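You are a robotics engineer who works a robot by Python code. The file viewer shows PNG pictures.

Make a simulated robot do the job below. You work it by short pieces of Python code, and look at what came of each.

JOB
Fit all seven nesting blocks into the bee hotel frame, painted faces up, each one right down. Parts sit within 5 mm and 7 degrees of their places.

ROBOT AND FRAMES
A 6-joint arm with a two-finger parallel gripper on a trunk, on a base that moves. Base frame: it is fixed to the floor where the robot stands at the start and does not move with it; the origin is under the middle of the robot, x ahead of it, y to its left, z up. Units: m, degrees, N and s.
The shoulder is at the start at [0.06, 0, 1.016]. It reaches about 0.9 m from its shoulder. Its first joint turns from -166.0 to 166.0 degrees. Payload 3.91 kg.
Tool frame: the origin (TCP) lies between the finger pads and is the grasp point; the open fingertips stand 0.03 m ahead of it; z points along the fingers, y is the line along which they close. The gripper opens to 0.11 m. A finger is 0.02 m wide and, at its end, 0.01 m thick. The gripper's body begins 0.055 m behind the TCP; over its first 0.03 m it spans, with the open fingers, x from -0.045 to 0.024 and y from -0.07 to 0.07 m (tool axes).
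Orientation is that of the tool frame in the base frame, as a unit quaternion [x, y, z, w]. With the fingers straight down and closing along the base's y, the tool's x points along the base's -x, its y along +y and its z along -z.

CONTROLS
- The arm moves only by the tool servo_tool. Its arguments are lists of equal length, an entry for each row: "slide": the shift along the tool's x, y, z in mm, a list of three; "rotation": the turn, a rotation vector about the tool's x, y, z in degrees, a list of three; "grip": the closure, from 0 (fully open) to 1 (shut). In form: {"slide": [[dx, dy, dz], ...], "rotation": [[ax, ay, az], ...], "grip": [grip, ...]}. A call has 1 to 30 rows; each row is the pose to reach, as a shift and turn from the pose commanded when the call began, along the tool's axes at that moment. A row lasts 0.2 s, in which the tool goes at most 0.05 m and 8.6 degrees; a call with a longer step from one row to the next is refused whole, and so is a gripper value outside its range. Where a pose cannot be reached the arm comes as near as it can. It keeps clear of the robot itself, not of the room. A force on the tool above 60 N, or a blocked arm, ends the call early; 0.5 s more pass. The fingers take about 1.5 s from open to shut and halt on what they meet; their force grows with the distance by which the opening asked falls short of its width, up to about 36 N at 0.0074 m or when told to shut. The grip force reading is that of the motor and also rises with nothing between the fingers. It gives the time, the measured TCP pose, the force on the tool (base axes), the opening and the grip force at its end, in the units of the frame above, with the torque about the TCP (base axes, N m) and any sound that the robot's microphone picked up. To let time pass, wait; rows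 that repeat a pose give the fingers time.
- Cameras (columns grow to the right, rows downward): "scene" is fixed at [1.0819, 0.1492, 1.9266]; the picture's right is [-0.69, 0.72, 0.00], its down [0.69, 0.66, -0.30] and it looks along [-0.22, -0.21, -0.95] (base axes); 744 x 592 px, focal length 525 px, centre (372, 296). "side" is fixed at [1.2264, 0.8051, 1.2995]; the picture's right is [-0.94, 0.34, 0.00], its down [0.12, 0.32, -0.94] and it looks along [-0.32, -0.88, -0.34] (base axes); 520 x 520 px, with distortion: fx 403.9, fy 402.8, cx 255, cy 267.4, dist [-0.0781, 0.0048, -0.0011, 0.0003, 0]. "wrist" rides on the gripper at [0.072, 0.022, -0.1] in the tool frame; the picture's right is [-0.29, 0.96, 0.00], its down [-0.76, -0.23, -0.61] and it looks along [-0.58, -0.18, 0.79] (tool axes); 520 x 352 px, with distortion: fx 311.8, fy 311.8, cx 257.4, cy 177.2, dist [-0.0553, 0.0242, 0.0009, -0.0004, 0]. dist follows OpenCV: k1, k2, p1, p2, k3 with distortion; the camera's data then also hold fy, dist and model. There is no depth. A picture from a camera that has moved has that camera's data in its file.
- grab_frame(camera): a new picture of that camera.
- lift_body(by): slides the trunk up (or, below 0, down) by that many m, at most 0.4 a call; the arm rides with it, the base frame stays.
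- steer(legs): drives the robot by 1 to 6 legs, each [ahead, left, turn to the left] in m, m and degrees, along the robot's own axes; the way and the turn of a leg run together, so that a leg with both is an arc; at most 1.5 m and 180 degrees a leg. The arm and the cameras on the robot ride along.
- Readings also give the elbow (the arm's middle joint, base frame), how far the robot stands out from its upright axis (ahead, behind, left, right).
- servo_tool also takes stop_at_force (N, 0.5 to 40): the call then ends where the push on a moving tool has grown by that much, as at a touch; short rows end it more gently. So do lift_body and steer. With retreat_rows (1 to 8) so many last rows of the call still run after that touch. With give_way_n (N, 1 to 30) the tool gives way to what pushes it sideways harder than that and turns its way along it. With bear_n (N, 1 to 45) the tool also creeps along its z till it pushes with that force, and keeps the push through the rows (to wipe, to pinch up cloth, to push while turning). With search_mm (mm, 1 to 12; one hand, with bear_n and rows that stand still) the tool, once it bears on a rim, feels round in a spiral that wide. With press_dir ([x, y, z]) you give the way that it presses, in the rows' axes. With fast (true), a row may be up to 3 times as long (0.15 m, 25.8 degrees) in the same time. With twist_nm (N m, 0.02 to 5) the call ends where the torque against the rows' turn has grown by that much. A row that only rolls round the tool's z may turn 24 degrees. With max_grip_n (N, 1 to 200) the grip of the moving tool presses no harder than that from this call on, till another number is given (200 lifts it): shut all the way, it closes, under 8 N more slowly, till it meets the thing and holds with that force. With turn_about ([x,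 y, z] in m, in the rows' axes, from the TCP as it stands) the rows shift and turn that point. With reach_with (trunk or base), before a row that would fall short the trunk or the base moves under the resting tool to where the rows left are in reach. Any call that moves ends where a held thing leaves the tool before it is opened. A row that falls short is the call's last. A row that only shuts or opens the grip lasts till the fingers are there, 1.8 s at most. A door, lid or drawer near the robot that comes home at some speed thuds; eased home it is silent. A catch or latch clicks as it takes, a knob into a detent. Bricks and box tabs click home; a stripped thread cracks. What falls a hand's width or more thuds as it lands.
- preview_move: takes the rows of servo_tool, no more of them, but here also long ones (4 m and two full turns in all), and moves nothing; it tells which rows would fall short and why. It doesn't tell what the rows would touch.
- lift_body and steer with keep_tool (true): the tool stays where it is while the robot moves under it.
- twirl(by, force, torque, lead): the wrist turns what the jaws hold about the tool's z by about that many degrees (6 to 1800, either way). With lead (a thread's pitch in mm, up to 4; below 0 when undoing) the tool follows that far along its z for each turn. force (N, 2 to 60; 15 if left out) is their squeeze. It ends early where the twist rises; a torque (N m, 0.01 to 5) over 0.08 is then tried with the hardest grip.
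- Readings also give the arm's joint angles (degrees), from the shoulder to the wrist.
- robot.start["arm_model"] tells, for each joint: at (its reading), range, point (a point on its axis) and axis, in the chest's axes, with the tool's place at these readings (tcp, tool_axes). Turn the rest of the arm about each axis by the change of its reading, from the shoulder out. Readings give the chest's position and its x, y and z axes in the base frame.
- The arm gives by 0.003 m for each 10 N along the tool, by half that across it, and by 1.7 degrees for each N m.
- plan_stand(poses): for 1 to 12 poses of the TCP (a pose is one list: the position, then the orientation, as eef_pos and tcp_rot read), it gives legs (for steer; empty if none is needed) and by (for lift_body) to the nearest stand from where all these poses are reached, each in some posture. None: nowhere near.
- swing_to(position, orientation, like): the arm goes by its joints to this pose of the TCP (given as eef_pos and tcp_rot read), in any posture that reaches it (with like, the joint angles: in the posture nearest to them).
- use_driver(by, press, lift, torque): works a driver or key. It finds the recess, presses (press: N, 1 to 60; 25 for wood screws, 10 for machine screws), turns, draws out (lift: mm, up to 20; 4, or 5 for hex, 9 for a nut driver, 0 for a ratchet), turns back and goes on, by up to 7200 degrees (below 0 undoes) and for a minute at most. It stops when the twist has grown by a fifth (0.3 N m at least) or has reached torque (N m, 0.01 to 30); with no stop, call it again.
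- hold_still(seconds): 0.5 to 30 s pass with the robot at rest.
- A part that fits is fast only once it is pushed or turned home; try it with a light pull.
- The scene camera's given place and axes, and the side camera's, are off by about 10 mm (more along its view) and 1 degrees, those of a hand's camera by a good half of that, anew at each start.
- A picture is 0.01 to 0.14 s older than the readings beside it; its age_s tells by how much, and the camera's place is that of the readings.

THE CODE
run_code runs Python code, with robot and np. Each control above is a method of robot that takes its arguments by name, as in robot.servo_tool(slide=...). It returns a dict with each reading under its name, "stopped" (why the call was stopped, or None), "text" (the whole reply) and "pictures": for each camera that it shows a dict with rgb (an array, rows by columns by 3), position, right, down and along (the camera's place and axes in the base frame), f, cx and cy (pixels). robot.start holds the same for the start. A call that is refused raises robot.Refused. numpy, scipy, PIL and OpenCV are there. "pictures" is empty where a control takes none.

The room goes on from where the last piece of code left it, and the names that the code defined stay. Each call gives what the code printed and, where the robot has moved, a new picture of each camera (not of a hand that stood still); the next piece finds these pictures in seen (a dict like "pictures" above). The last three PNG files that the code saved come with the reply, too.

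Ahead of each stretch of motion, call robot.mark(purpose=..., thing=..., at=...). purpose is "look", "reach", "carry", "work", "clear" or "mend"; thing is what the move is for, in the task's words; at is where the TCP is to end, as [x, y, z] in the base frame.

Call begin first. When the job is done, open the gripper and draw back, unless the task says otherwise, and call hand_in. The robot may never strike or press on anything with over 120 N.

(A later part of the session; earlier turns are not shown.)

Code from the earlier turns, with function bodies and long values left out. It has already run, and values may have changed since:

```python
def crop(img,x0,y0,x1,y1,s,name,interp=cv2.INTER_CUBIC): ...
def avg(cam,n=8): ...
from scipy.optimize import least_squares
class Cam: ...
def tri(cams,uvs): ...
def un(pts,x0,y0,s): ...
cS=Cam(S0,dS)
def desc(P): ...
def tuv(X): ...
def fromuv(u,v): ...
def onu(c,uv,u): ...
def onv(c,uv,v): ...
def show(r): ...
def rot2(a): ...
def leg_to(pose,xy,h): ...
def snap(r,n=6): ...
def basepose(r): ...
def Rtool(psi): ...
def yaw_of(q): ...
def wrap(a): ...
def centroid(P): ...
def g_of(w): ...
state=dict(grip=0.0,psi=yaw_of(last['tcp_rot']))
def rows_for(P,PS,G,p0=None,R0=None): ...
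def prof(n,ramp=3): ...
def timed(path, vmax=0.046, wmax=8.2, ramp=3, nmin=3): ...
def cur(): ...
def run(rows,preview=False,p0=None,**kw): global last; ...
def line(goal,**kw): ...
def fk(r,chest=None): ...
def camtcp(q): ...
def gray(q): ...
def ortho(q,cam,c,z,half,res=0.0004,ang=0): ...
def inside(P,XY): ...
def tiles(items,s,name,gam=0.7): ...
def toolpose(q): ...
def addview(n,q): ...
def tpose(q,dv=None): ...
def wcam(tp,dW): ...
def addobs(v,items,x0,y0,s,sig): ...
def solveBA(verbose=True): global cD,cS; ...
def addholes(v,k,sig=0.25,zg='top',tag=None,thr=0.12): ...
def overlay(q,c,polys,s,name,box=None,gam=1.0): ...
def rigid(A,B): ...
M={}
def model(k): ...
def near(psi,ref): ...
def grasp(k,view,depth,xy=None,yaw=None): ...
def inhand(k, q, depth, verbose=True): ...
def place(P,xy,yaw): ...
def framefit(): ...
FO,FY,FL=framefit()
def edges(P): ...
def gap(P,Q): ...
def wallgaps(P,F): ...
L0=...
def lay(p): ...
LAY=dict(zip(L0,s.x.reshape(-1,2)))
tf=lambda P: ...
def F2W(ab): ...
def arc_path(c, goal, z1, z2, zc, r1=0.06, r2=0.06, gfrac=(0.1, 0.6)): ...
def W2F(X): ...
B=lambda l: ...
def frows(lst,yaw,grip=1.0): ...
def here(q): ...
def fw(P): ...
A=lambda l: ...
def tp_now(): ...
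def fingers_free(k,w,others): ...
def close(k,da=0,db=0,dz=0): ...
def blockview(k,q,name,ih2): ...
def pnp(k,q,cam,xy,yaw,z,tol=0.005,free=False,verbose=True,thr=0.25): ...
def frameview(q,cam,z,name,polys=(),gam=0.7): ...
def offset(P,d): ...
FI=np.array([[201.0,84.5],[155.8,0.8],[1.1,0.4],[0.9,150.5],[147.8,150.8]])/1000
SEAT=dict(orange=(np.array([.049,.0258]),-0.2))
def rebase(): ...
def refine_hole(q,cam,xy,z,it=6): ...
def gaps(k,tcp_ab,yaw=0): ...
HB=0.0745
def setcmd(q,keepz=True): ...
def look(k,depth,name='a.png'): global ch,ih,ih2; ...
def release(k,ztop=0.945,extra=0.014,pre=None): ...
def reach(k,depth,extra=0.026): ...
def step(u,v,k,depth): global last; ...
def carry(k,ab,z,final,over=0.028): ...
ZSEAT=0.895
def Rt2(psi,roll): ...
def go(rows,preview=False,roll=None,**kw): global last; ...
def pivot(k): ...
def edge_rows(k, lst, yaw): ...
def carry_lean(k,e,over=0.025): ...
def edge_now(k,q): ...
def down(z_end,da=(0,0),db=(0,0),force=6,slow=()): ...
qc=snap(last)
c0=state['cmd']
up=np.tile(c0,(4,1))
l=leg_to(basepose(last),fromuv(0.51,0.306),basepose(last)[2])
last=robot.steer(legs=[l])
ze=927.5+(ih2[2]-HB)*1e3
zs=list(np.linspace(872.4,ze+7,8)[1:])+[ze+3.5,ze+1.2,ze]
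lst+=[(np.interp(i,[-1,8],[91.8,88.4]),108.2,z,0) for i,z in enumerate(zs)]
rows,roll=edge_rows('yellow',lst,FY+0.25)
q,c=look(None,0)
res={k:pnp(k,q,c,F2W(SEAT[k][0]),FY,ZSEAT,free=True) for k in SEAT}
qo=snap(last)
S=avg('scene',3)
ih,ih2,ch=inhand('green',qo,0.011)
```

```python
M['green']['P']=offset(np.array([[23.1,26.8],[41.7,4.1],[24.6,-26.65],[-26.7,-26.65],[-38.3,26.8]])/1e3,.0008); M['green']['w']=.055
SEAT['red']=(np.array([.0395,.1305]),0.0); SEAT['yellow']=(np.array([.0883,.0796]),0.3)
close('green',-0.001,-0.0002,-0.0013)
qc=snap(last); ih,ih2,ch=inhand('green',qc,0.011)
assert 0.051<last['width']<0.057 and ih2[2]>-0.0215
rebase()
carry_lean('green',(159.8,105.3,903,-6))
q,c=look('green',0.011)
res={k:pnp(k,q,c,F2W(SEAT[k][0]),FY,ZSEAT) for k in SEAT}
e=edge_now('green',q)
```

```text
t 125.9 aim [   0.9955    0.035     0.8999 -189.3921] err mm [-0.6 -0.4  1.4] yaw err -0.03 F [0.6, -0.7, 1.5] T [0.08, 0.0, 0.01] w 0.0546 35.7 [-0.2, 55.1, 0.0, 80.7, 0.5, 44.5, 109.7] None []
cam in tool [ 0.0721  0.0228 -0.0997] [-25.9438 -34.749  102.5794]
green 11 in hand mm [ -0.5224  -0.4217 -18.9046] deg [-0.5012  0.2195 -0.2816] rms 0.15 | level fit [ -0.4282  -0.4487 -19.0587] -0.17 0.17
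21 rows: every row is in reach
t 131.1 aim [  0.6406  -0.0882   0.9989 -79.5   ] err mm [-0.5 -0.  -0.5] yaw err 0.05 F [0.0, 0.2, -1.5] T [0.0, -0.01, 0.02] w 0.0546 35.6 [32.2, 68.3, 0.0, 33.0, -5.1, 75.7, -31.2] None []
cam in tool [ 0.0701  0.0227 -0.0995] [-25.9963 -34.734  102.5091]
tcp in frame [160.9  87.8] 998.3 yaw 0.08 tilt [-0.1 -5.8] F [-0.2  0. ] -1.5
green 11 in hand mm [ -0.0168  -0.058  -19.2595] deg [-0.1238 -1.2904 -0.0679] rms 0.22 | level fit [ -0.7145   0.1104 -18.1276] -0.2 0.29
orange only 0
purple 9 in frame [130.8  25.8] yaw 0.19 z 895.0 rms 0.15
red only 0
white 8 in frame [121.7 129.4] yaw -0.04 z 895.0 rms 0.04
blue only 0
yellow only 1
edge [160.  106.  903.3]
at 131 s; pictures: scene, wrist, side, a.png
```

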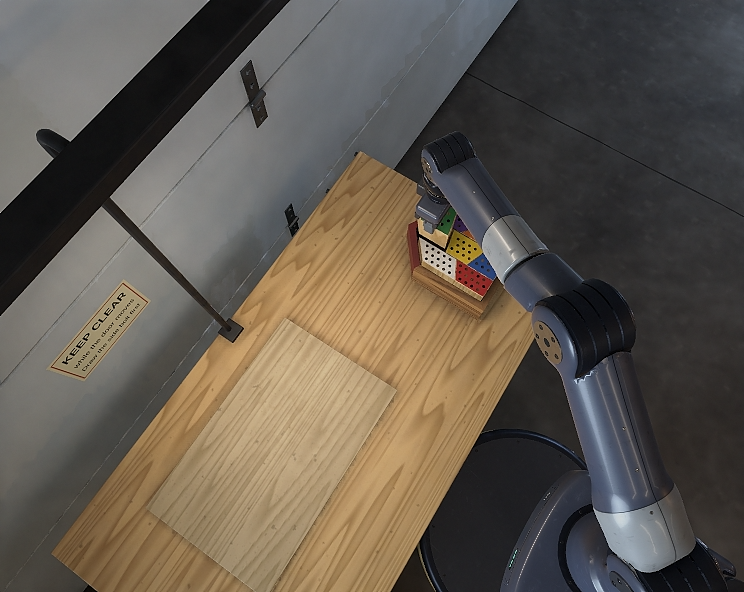

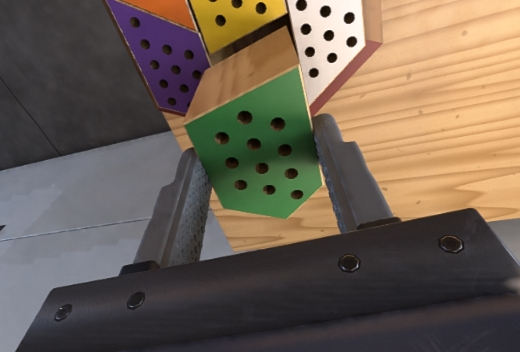

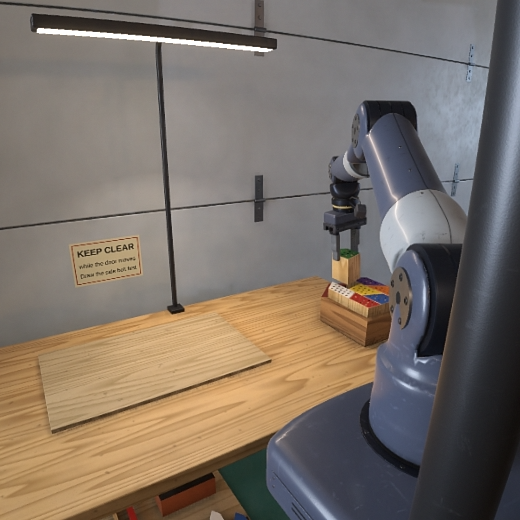

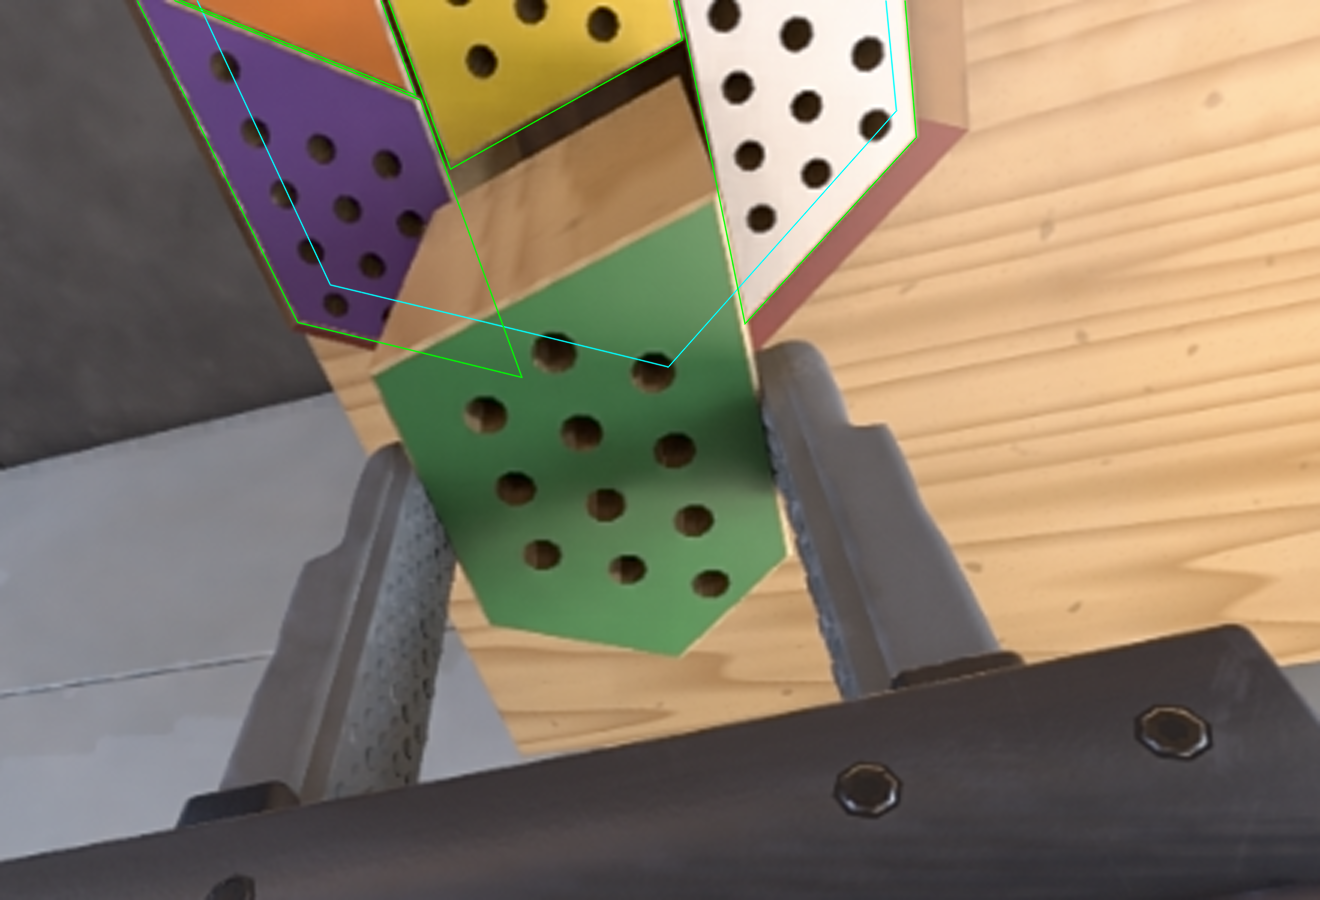

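```python
IHG=np.array([-.0003,-.0001,-.0190,0]); ih2=IHG
print(ch.onz(un([(436,207),(680,75)],60,0,3),ih2[2]-HB+.0005)*1e3,(M['green']['P'][3:]+ih2[:2])*1e3)
e=edge_now('green',q)
lst=[(159.7,105.5,900,-6),(159.4,105.4,896.4,-6),(159.2,105.7,893.3,-6),(159,107.4,892.3,-6),(158.8,108.6,891.6,-5.8),(158.6,108.8,890.2,-5.4),(158.3,108.8,888.6,-4.8),(157.9,108.7,886.6,-4),(157.4,108.4,884,-3),(156.9,108.1,881,-2),(156.5,107.9,878,-1),(156.3,107.8,875.5,0)]
rows,roll=edge_rows('green',lst,FY+0.1)
go(rows,roll=roll,stop_at_force=7)
q,c=look('green',0.011); ih2=IHG
res={k:pnp(k,q,c,F2W(SEAT[k][0]),FY,ZSEAT) for k in ('white','purple','yellow')}
e=edge_now('green',q); gaps('green',here(q)[:2].round(1))
```

```text
[[-28.4708 -26.9101 -93.    ]
 [-39.6204  28.3275 -93.    ]] [[-27.645  -27.55  ]
 [-39.5922  27.5   ]]
edge [160.4 105.7 902.5]
t 134.0 aim [  0.6323  -0.0861   0.969  -79.4   ] err mm [-0.2  1.  -0.9] yaw err 0.21 F [-0.6, 0.0, -1.2] T [0.01, 0.02, 0.02] w 0.0546 35.6 [34.4, 73.2, 0.0, 28.2, -0.1, 78.9, -34.7] None []
cam in tool [ 0.0691  0.0237 -0.0994] [-25.7786 -34.6872 102.5501]
tcp in frame [156.5  80.8] 967.9 yaw 0.34 tilt [-0.26  0.1 ] F [-0.1 -0.6] -1.2
green 11 in hand mm [  0.0873  -0.0774 -19.4359] deg [ 0.1484 -1.3189  0.1707] rms 0.21 | level fit [ -0.6693   0.0996 -18.2053] -0.04 0.28
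white 9 in frame [121.3 129.3] yaw 0.44 z 895.0 rms 0.11
purple 9 in frame [130.5  26.2] yaw 0.18 z 895.0 rms 0.24
yellow 4 in frame [87.8 79.7] yaw 0.38 z 895.0 rms 0.11
edge [155.6 108.5 874.4]
tcp in frame [156.5  80.8] 967.9 yaw 0.34 tilt [-0.26  0.1 ] F [-0.1 -0.6] -1.2
[156.5  80.8] {'roofA': 2.1, 'roofC': 1.4, 'purple': 1.5, 'white': 0.3, 'yellow': 0.0}
at 134 s; pictures: scene, wrist, side, a.png
```

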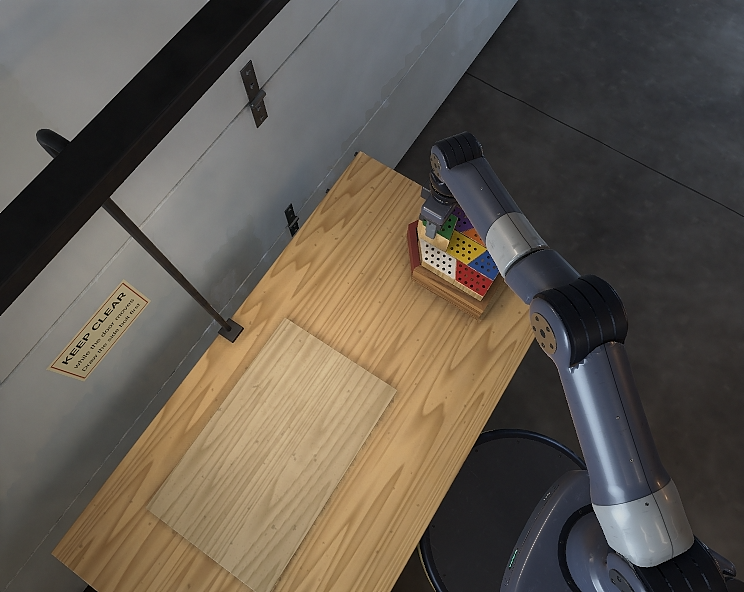

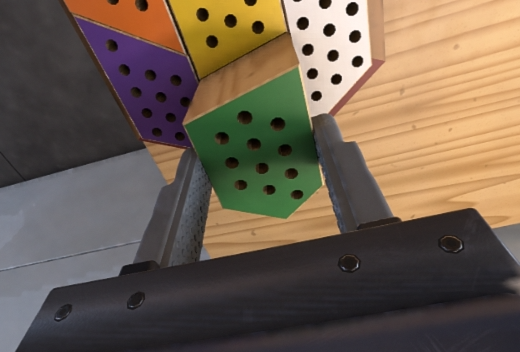

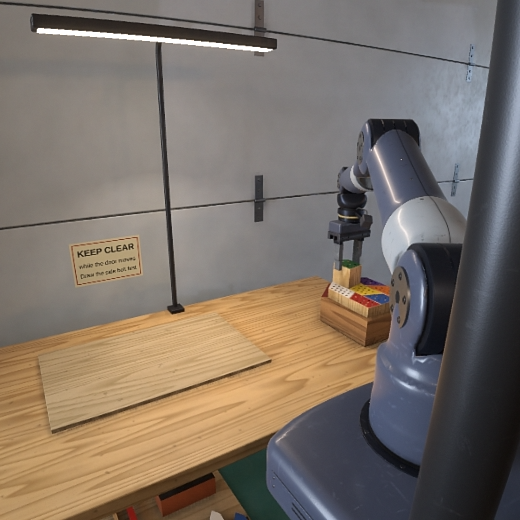

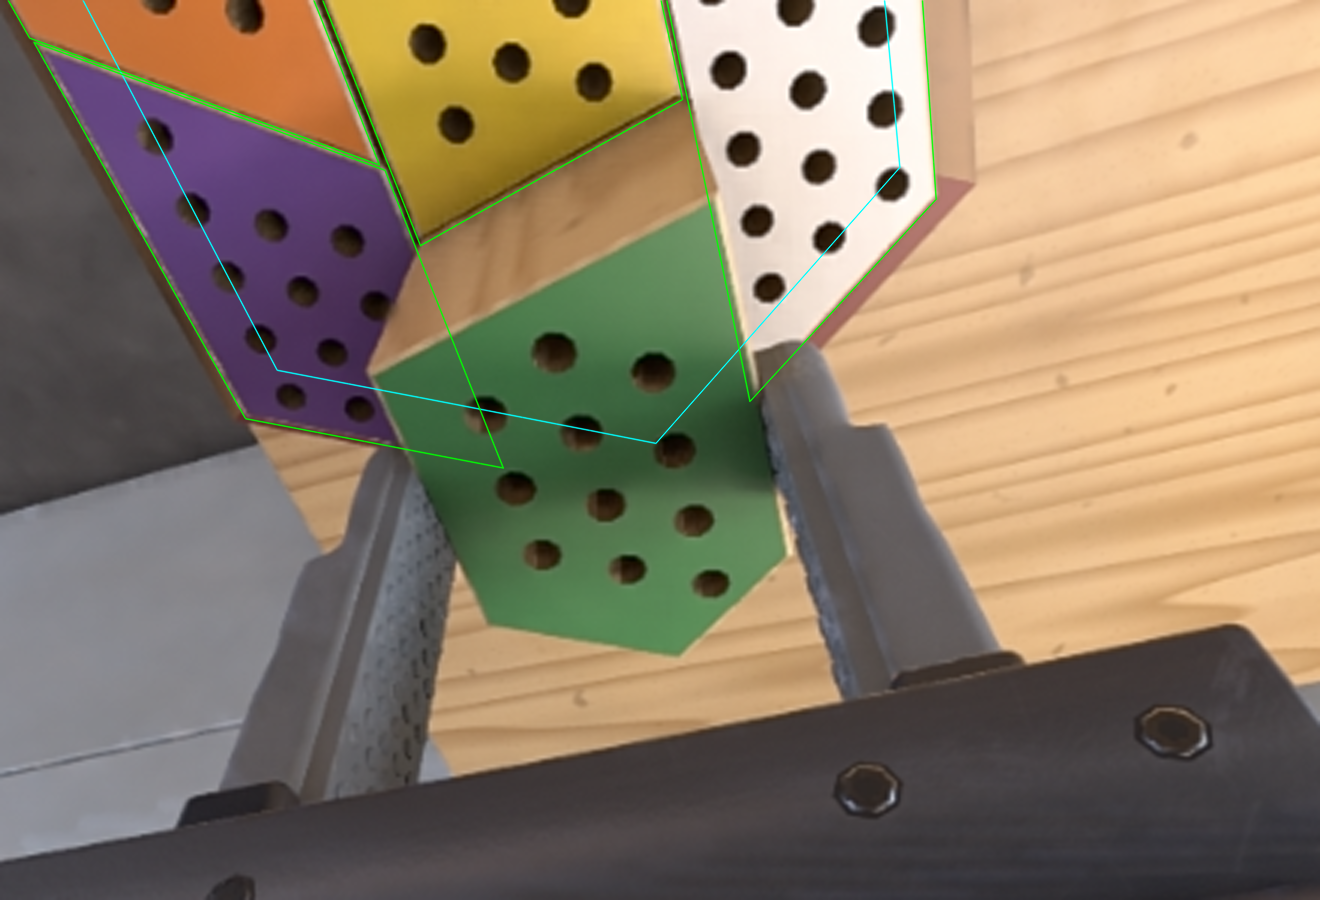

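```python
stp=down(927.2,da=(0,0),db=(-0.2,-0.2),slow=(2.5,3))
q,c=look('green',0.011); ih2=IHG
res={k:pnp(k,q,c,F2W(SEAT[k][0]),FY,ZSEAT,free=True) for k in ('white','purple','yellow')}
e=edge_now('green',q); gaps('green',here(q)[:2].round(1))
```

```text
t 136.6 aim [  0.6321  -0.0861   0.9272 -79.4   ] err mm [ 0.3  1.1 -0.8] yaw err 0.20 F [-0.2, 0.9, -1.2] T [0.05, 0.01, -0.01] w 0.0546 35.8 [34.4, 76.5, 0.0, 28.8, 0.0, 75.0, -34.7] None []
cam in tool [ 0.0702  0.0228 -0.0992] [-25.7225 -34.8804 102.6525]
tcp in frame [156.2  80.7] 926.2 yaw 0.28 tilt [-0.27  0.15] F [-0.9 -0. ] -1.2
green 11 in hand mm [  0.0186  -0.0482 -19.3052] deg [-0.0008 -1.2313  0.0674] rms 0.22 | level fit [ -0.6911   0.1199 -18.1631] -0.09 0.28
white 10 in frame [121.6 129.7] yaw 0.38 z 894.3 rms 0.03
purple 11 in frame [130.7  26.1] yaw 0.36 z 894.4 rms 0.38
yellow 4 in frame [87.7 79.8] yaw 0.39 z 894.2 rms 0.03
edge [155.4 108.4 832.7]
tcp in frame [156.2  80.7] 926.2 yaw 0.28 tilt [-0.27  0.15] F [-0.9 -0. ] -1.2
[156.2  80.7] {'roofA': 2.3, 'roofC': 1.7, 'purple': 1.4, 'white': 0.4, 'yellow': -0.3}
at 137 s; pictures: scene, wrist, side, a.png
```

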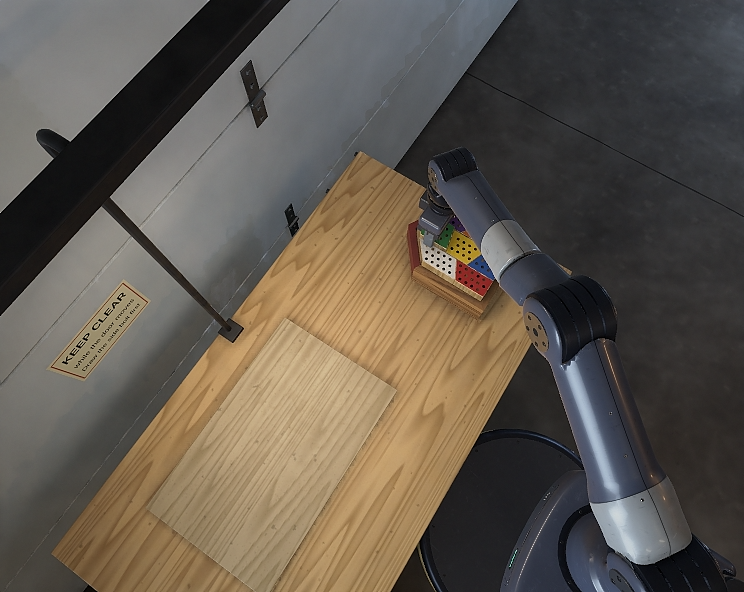

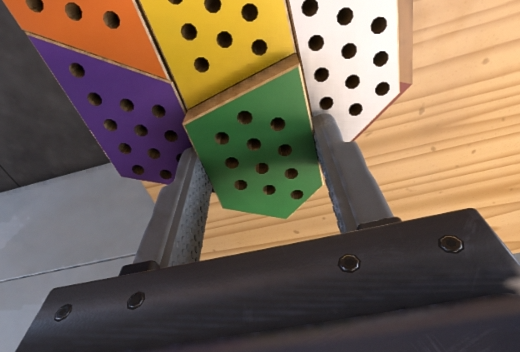

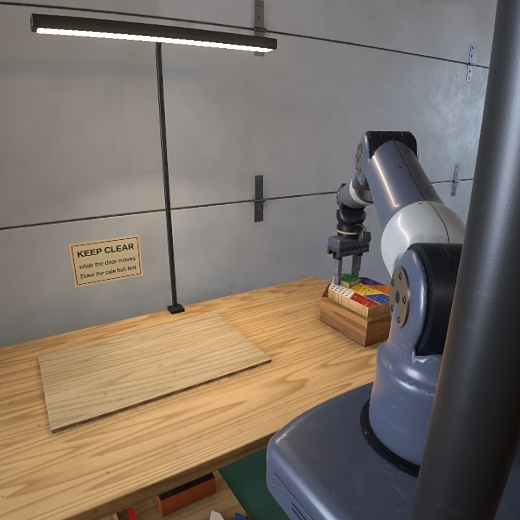

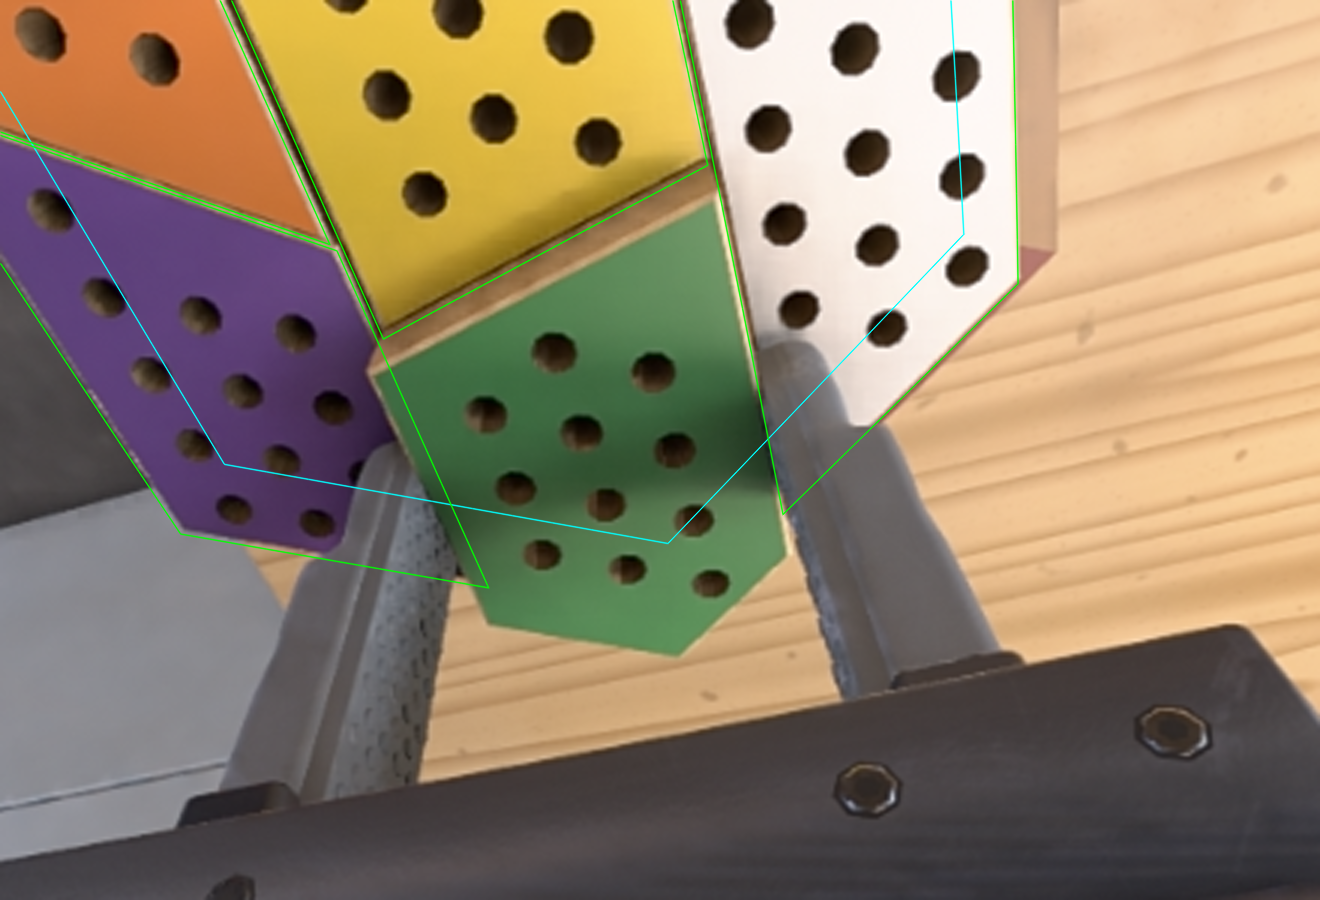

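```python
SEAT['green']=(np.array([.1562,.0804]),0.2)
c0=state['cmd'].copy(); c0[4]=g_of(0.065)
goal=np.r_[F2W([0.02,0.11]),1.06,c0[3],0.0]
t=np.linspace(0,1,100)[:,None]; mid=c0.copy(); mid[2]=1.05
rows=timed((1-t)**2*c0+2*t*(1-t)*mid+t**2*goal,vmax=0.04)
robot.mark(purpose='clear',thing='green nesting block',at=[float(x) for x in goal[:3]])
go(np.vstack([c0,rows]))
q,c=look(None,0); S=avg('scene',3); D=avg('side',3)
res={k:pnp(k,q,c,F2W(SEAT[k][0]),FY,ZSEAT,free=True) for k in SEAT}
FL=FI; s=least_squares(lay,np.array([LAY[k] for k in L0]).ravel(),x_scale=0.001); ideal=dict(zip(L0,s.x.reshape(-1,2)))
for k in SEAT:
    r=pnp(k,q,c,F2W(SEAT[k][0]),FY,ZSEAT,verbose=False)
    if r: print(k,'off its even place, mm',((W2F(r[0][:2])[0]-ideal[k])*1e3).round(1))
frameview(q,c,ZSEAT,'b.png'); crop(D['rgb'],305,255,435,360,9,'c.png')
```

```text
t 139.4 aim [  0.6366   0.0536   1.06   -79.4   ] err mm [1.1 1.7 1.1] yaw err 0.23 F [0.3, 0.8, 0.2] T [-0.01, -0.02, -0.01] w 0.11 0.0 [40.1, 44.5, 0.0, 66.9, 0.1, 68.7, -40.5] None []
cam in tool [ 0.0702  0.0202 -0.0986] [-25.6474 -34.679  102.5718]
tcp in frame [ 19.1 110.7] 1060.6 yaw 0.34 tilt [-0.02  0.13] F [-0.7  0.4] 0.2
orange 16 in frame [47.9 25.9] yaw -0.01 z 894.8 rms 0.06
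purple 13 in frame [131.2  26. ] yaw 0.32 z 894.1 rms 0.15
red 14 in frame [ 38.9 130.6] yaw 0.11 z 894.5 rms 0.04
white 15 in frame [121.2 129.5] yaw 0.45 z 894.8 rms 0.04
blue 8 in frame [28.  80.1] yaw 0.20 z 894.7 rms 0.03
yellow 11 in frame [87.7 79.6] yaw 0.38 z 894.4 rms 0.04
green 11 in frame [155.7  81.3] yaw 0.38 z 894.9 rms 0.08
orange off its even place, mm [-1.3 -0.1]
purple off its even place, mm [0.2 2.1]
red off its even place, mm [-1.3  0.4]
white off its even place, mm [-1.9  0.2]
blue off its even place, mm [-0.7  0.3]
yellow off its even place, mm [-0.7  1.1]
green off its even place, mm [-0.4  1.7]
at 139 s; pictures: scene, wrist, side, a.png, b.png, c.png
```

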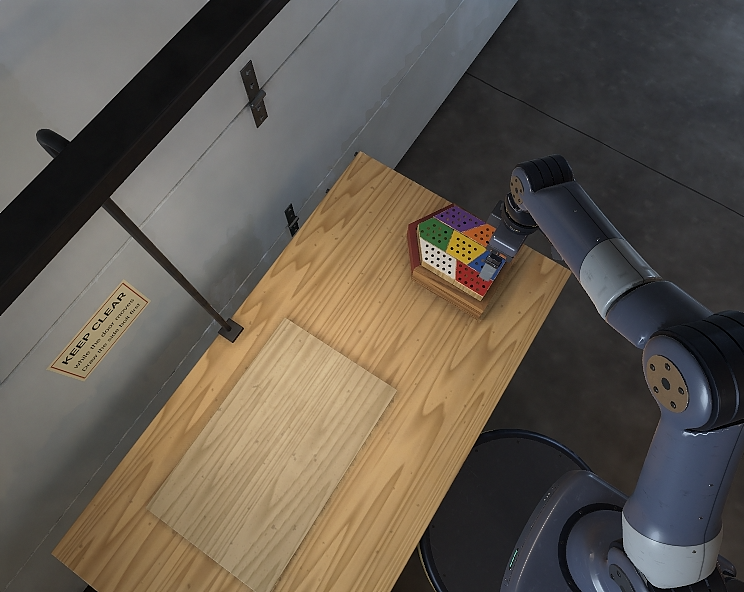

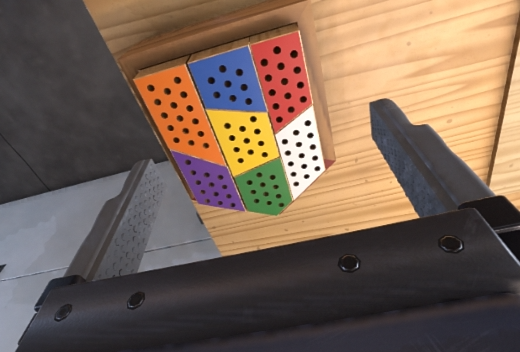

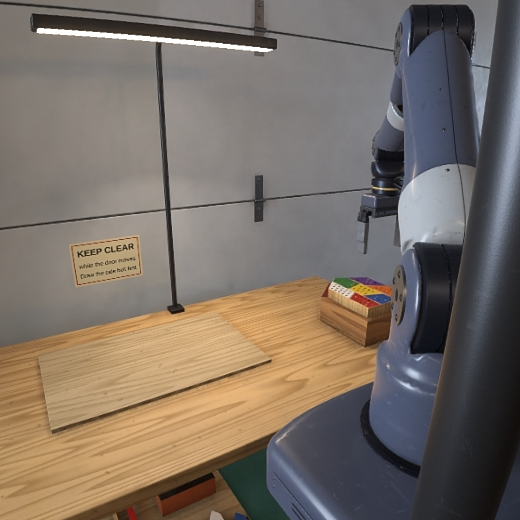

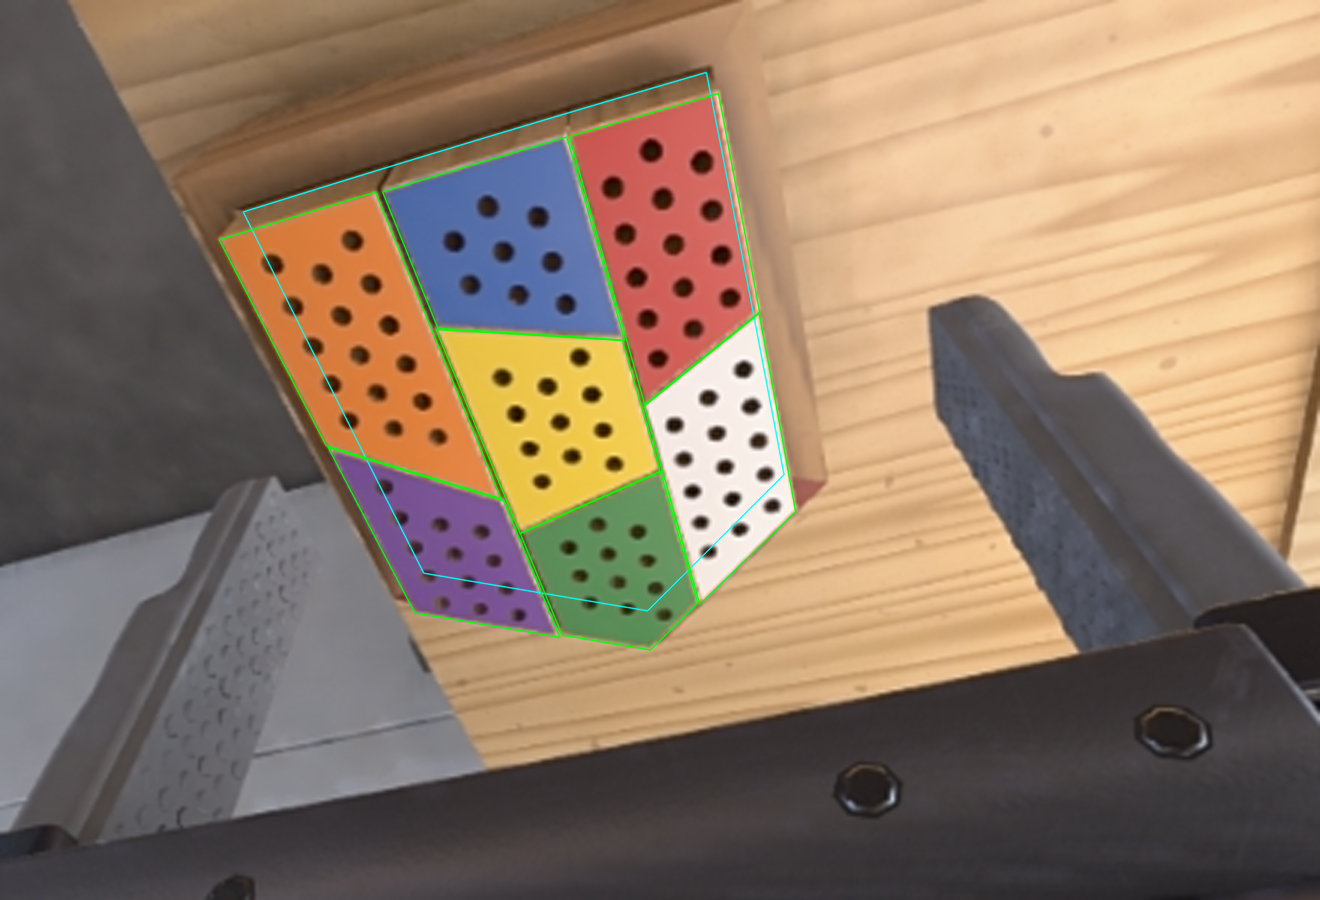

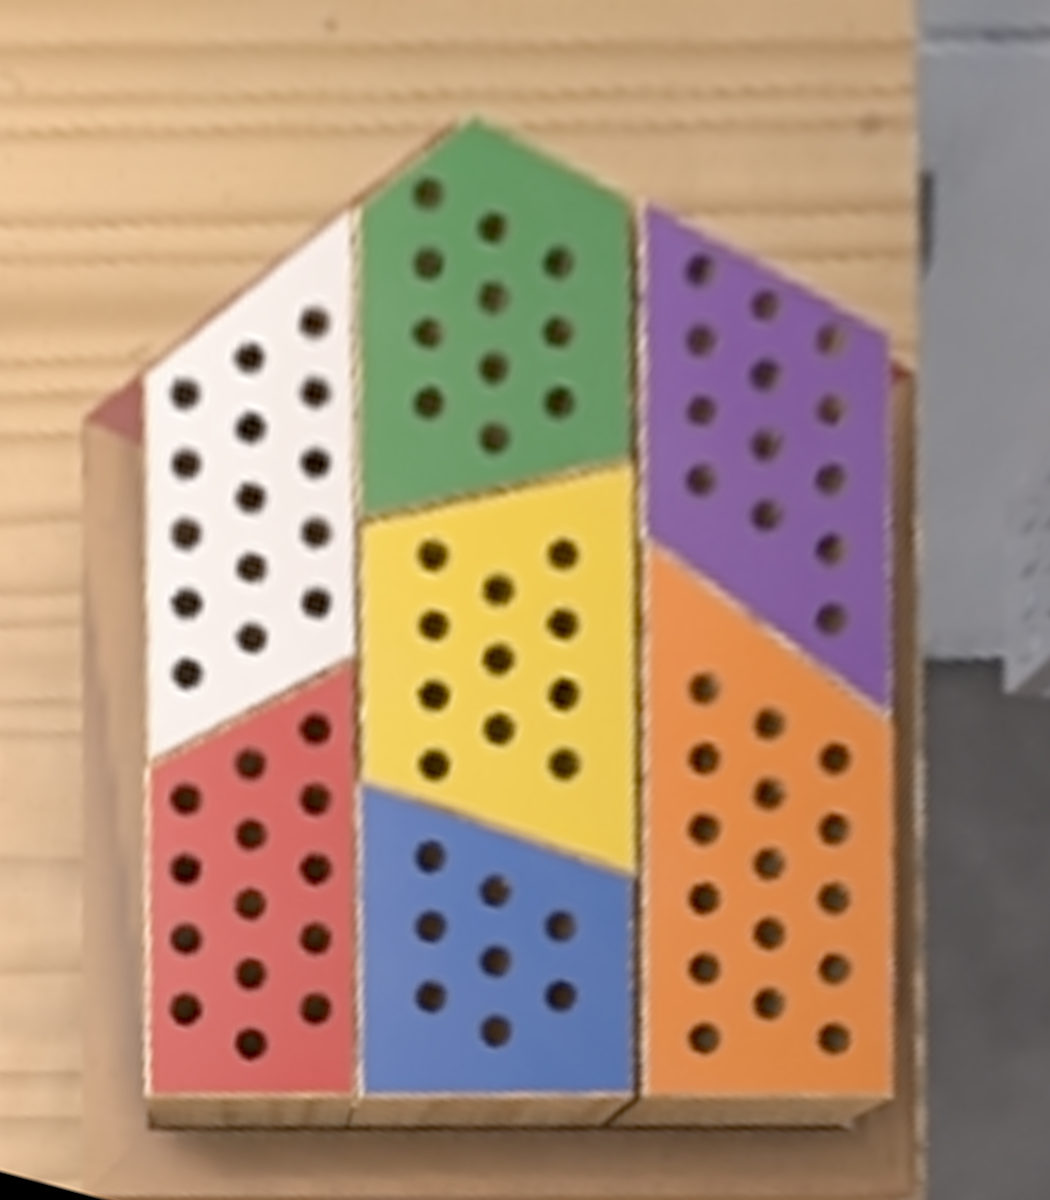

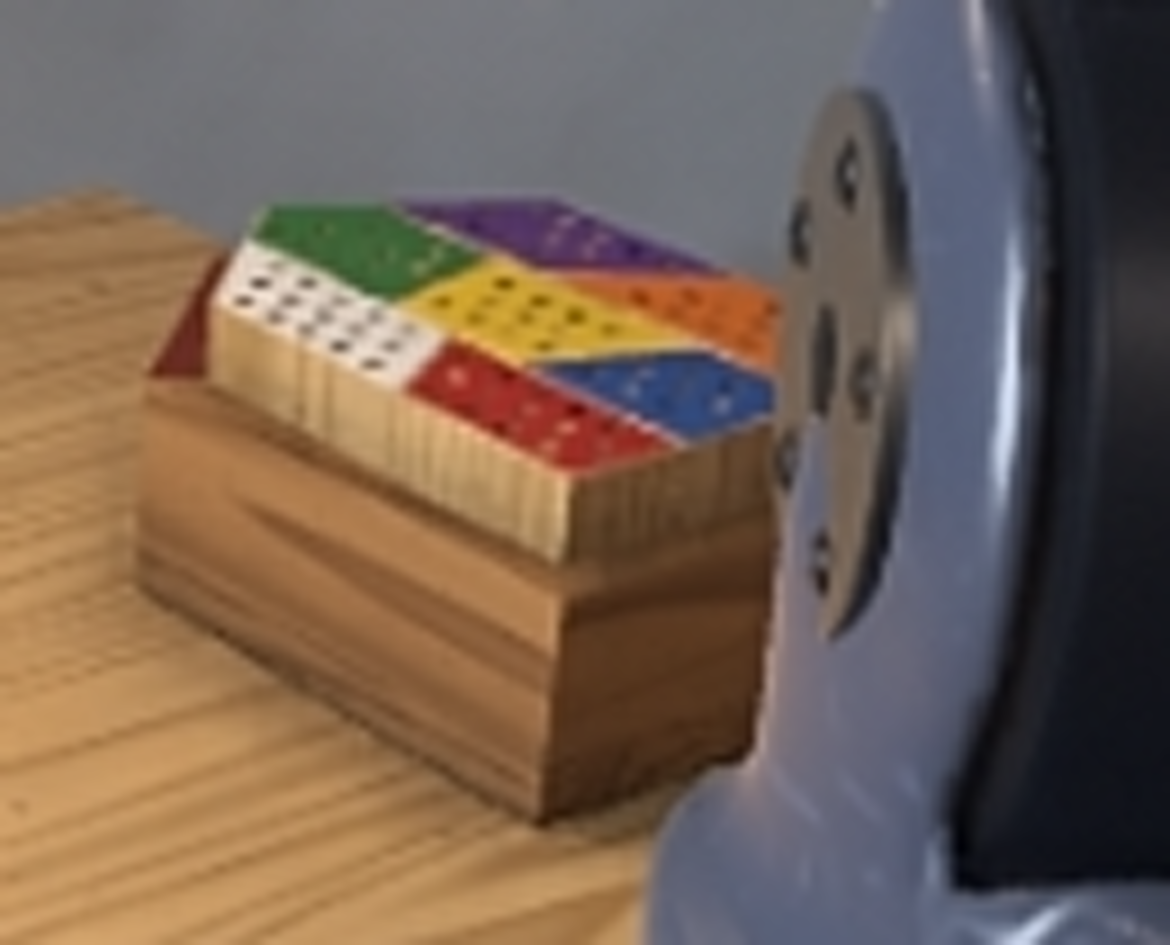

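Request:
hand_in()

```text
Handed in.
```

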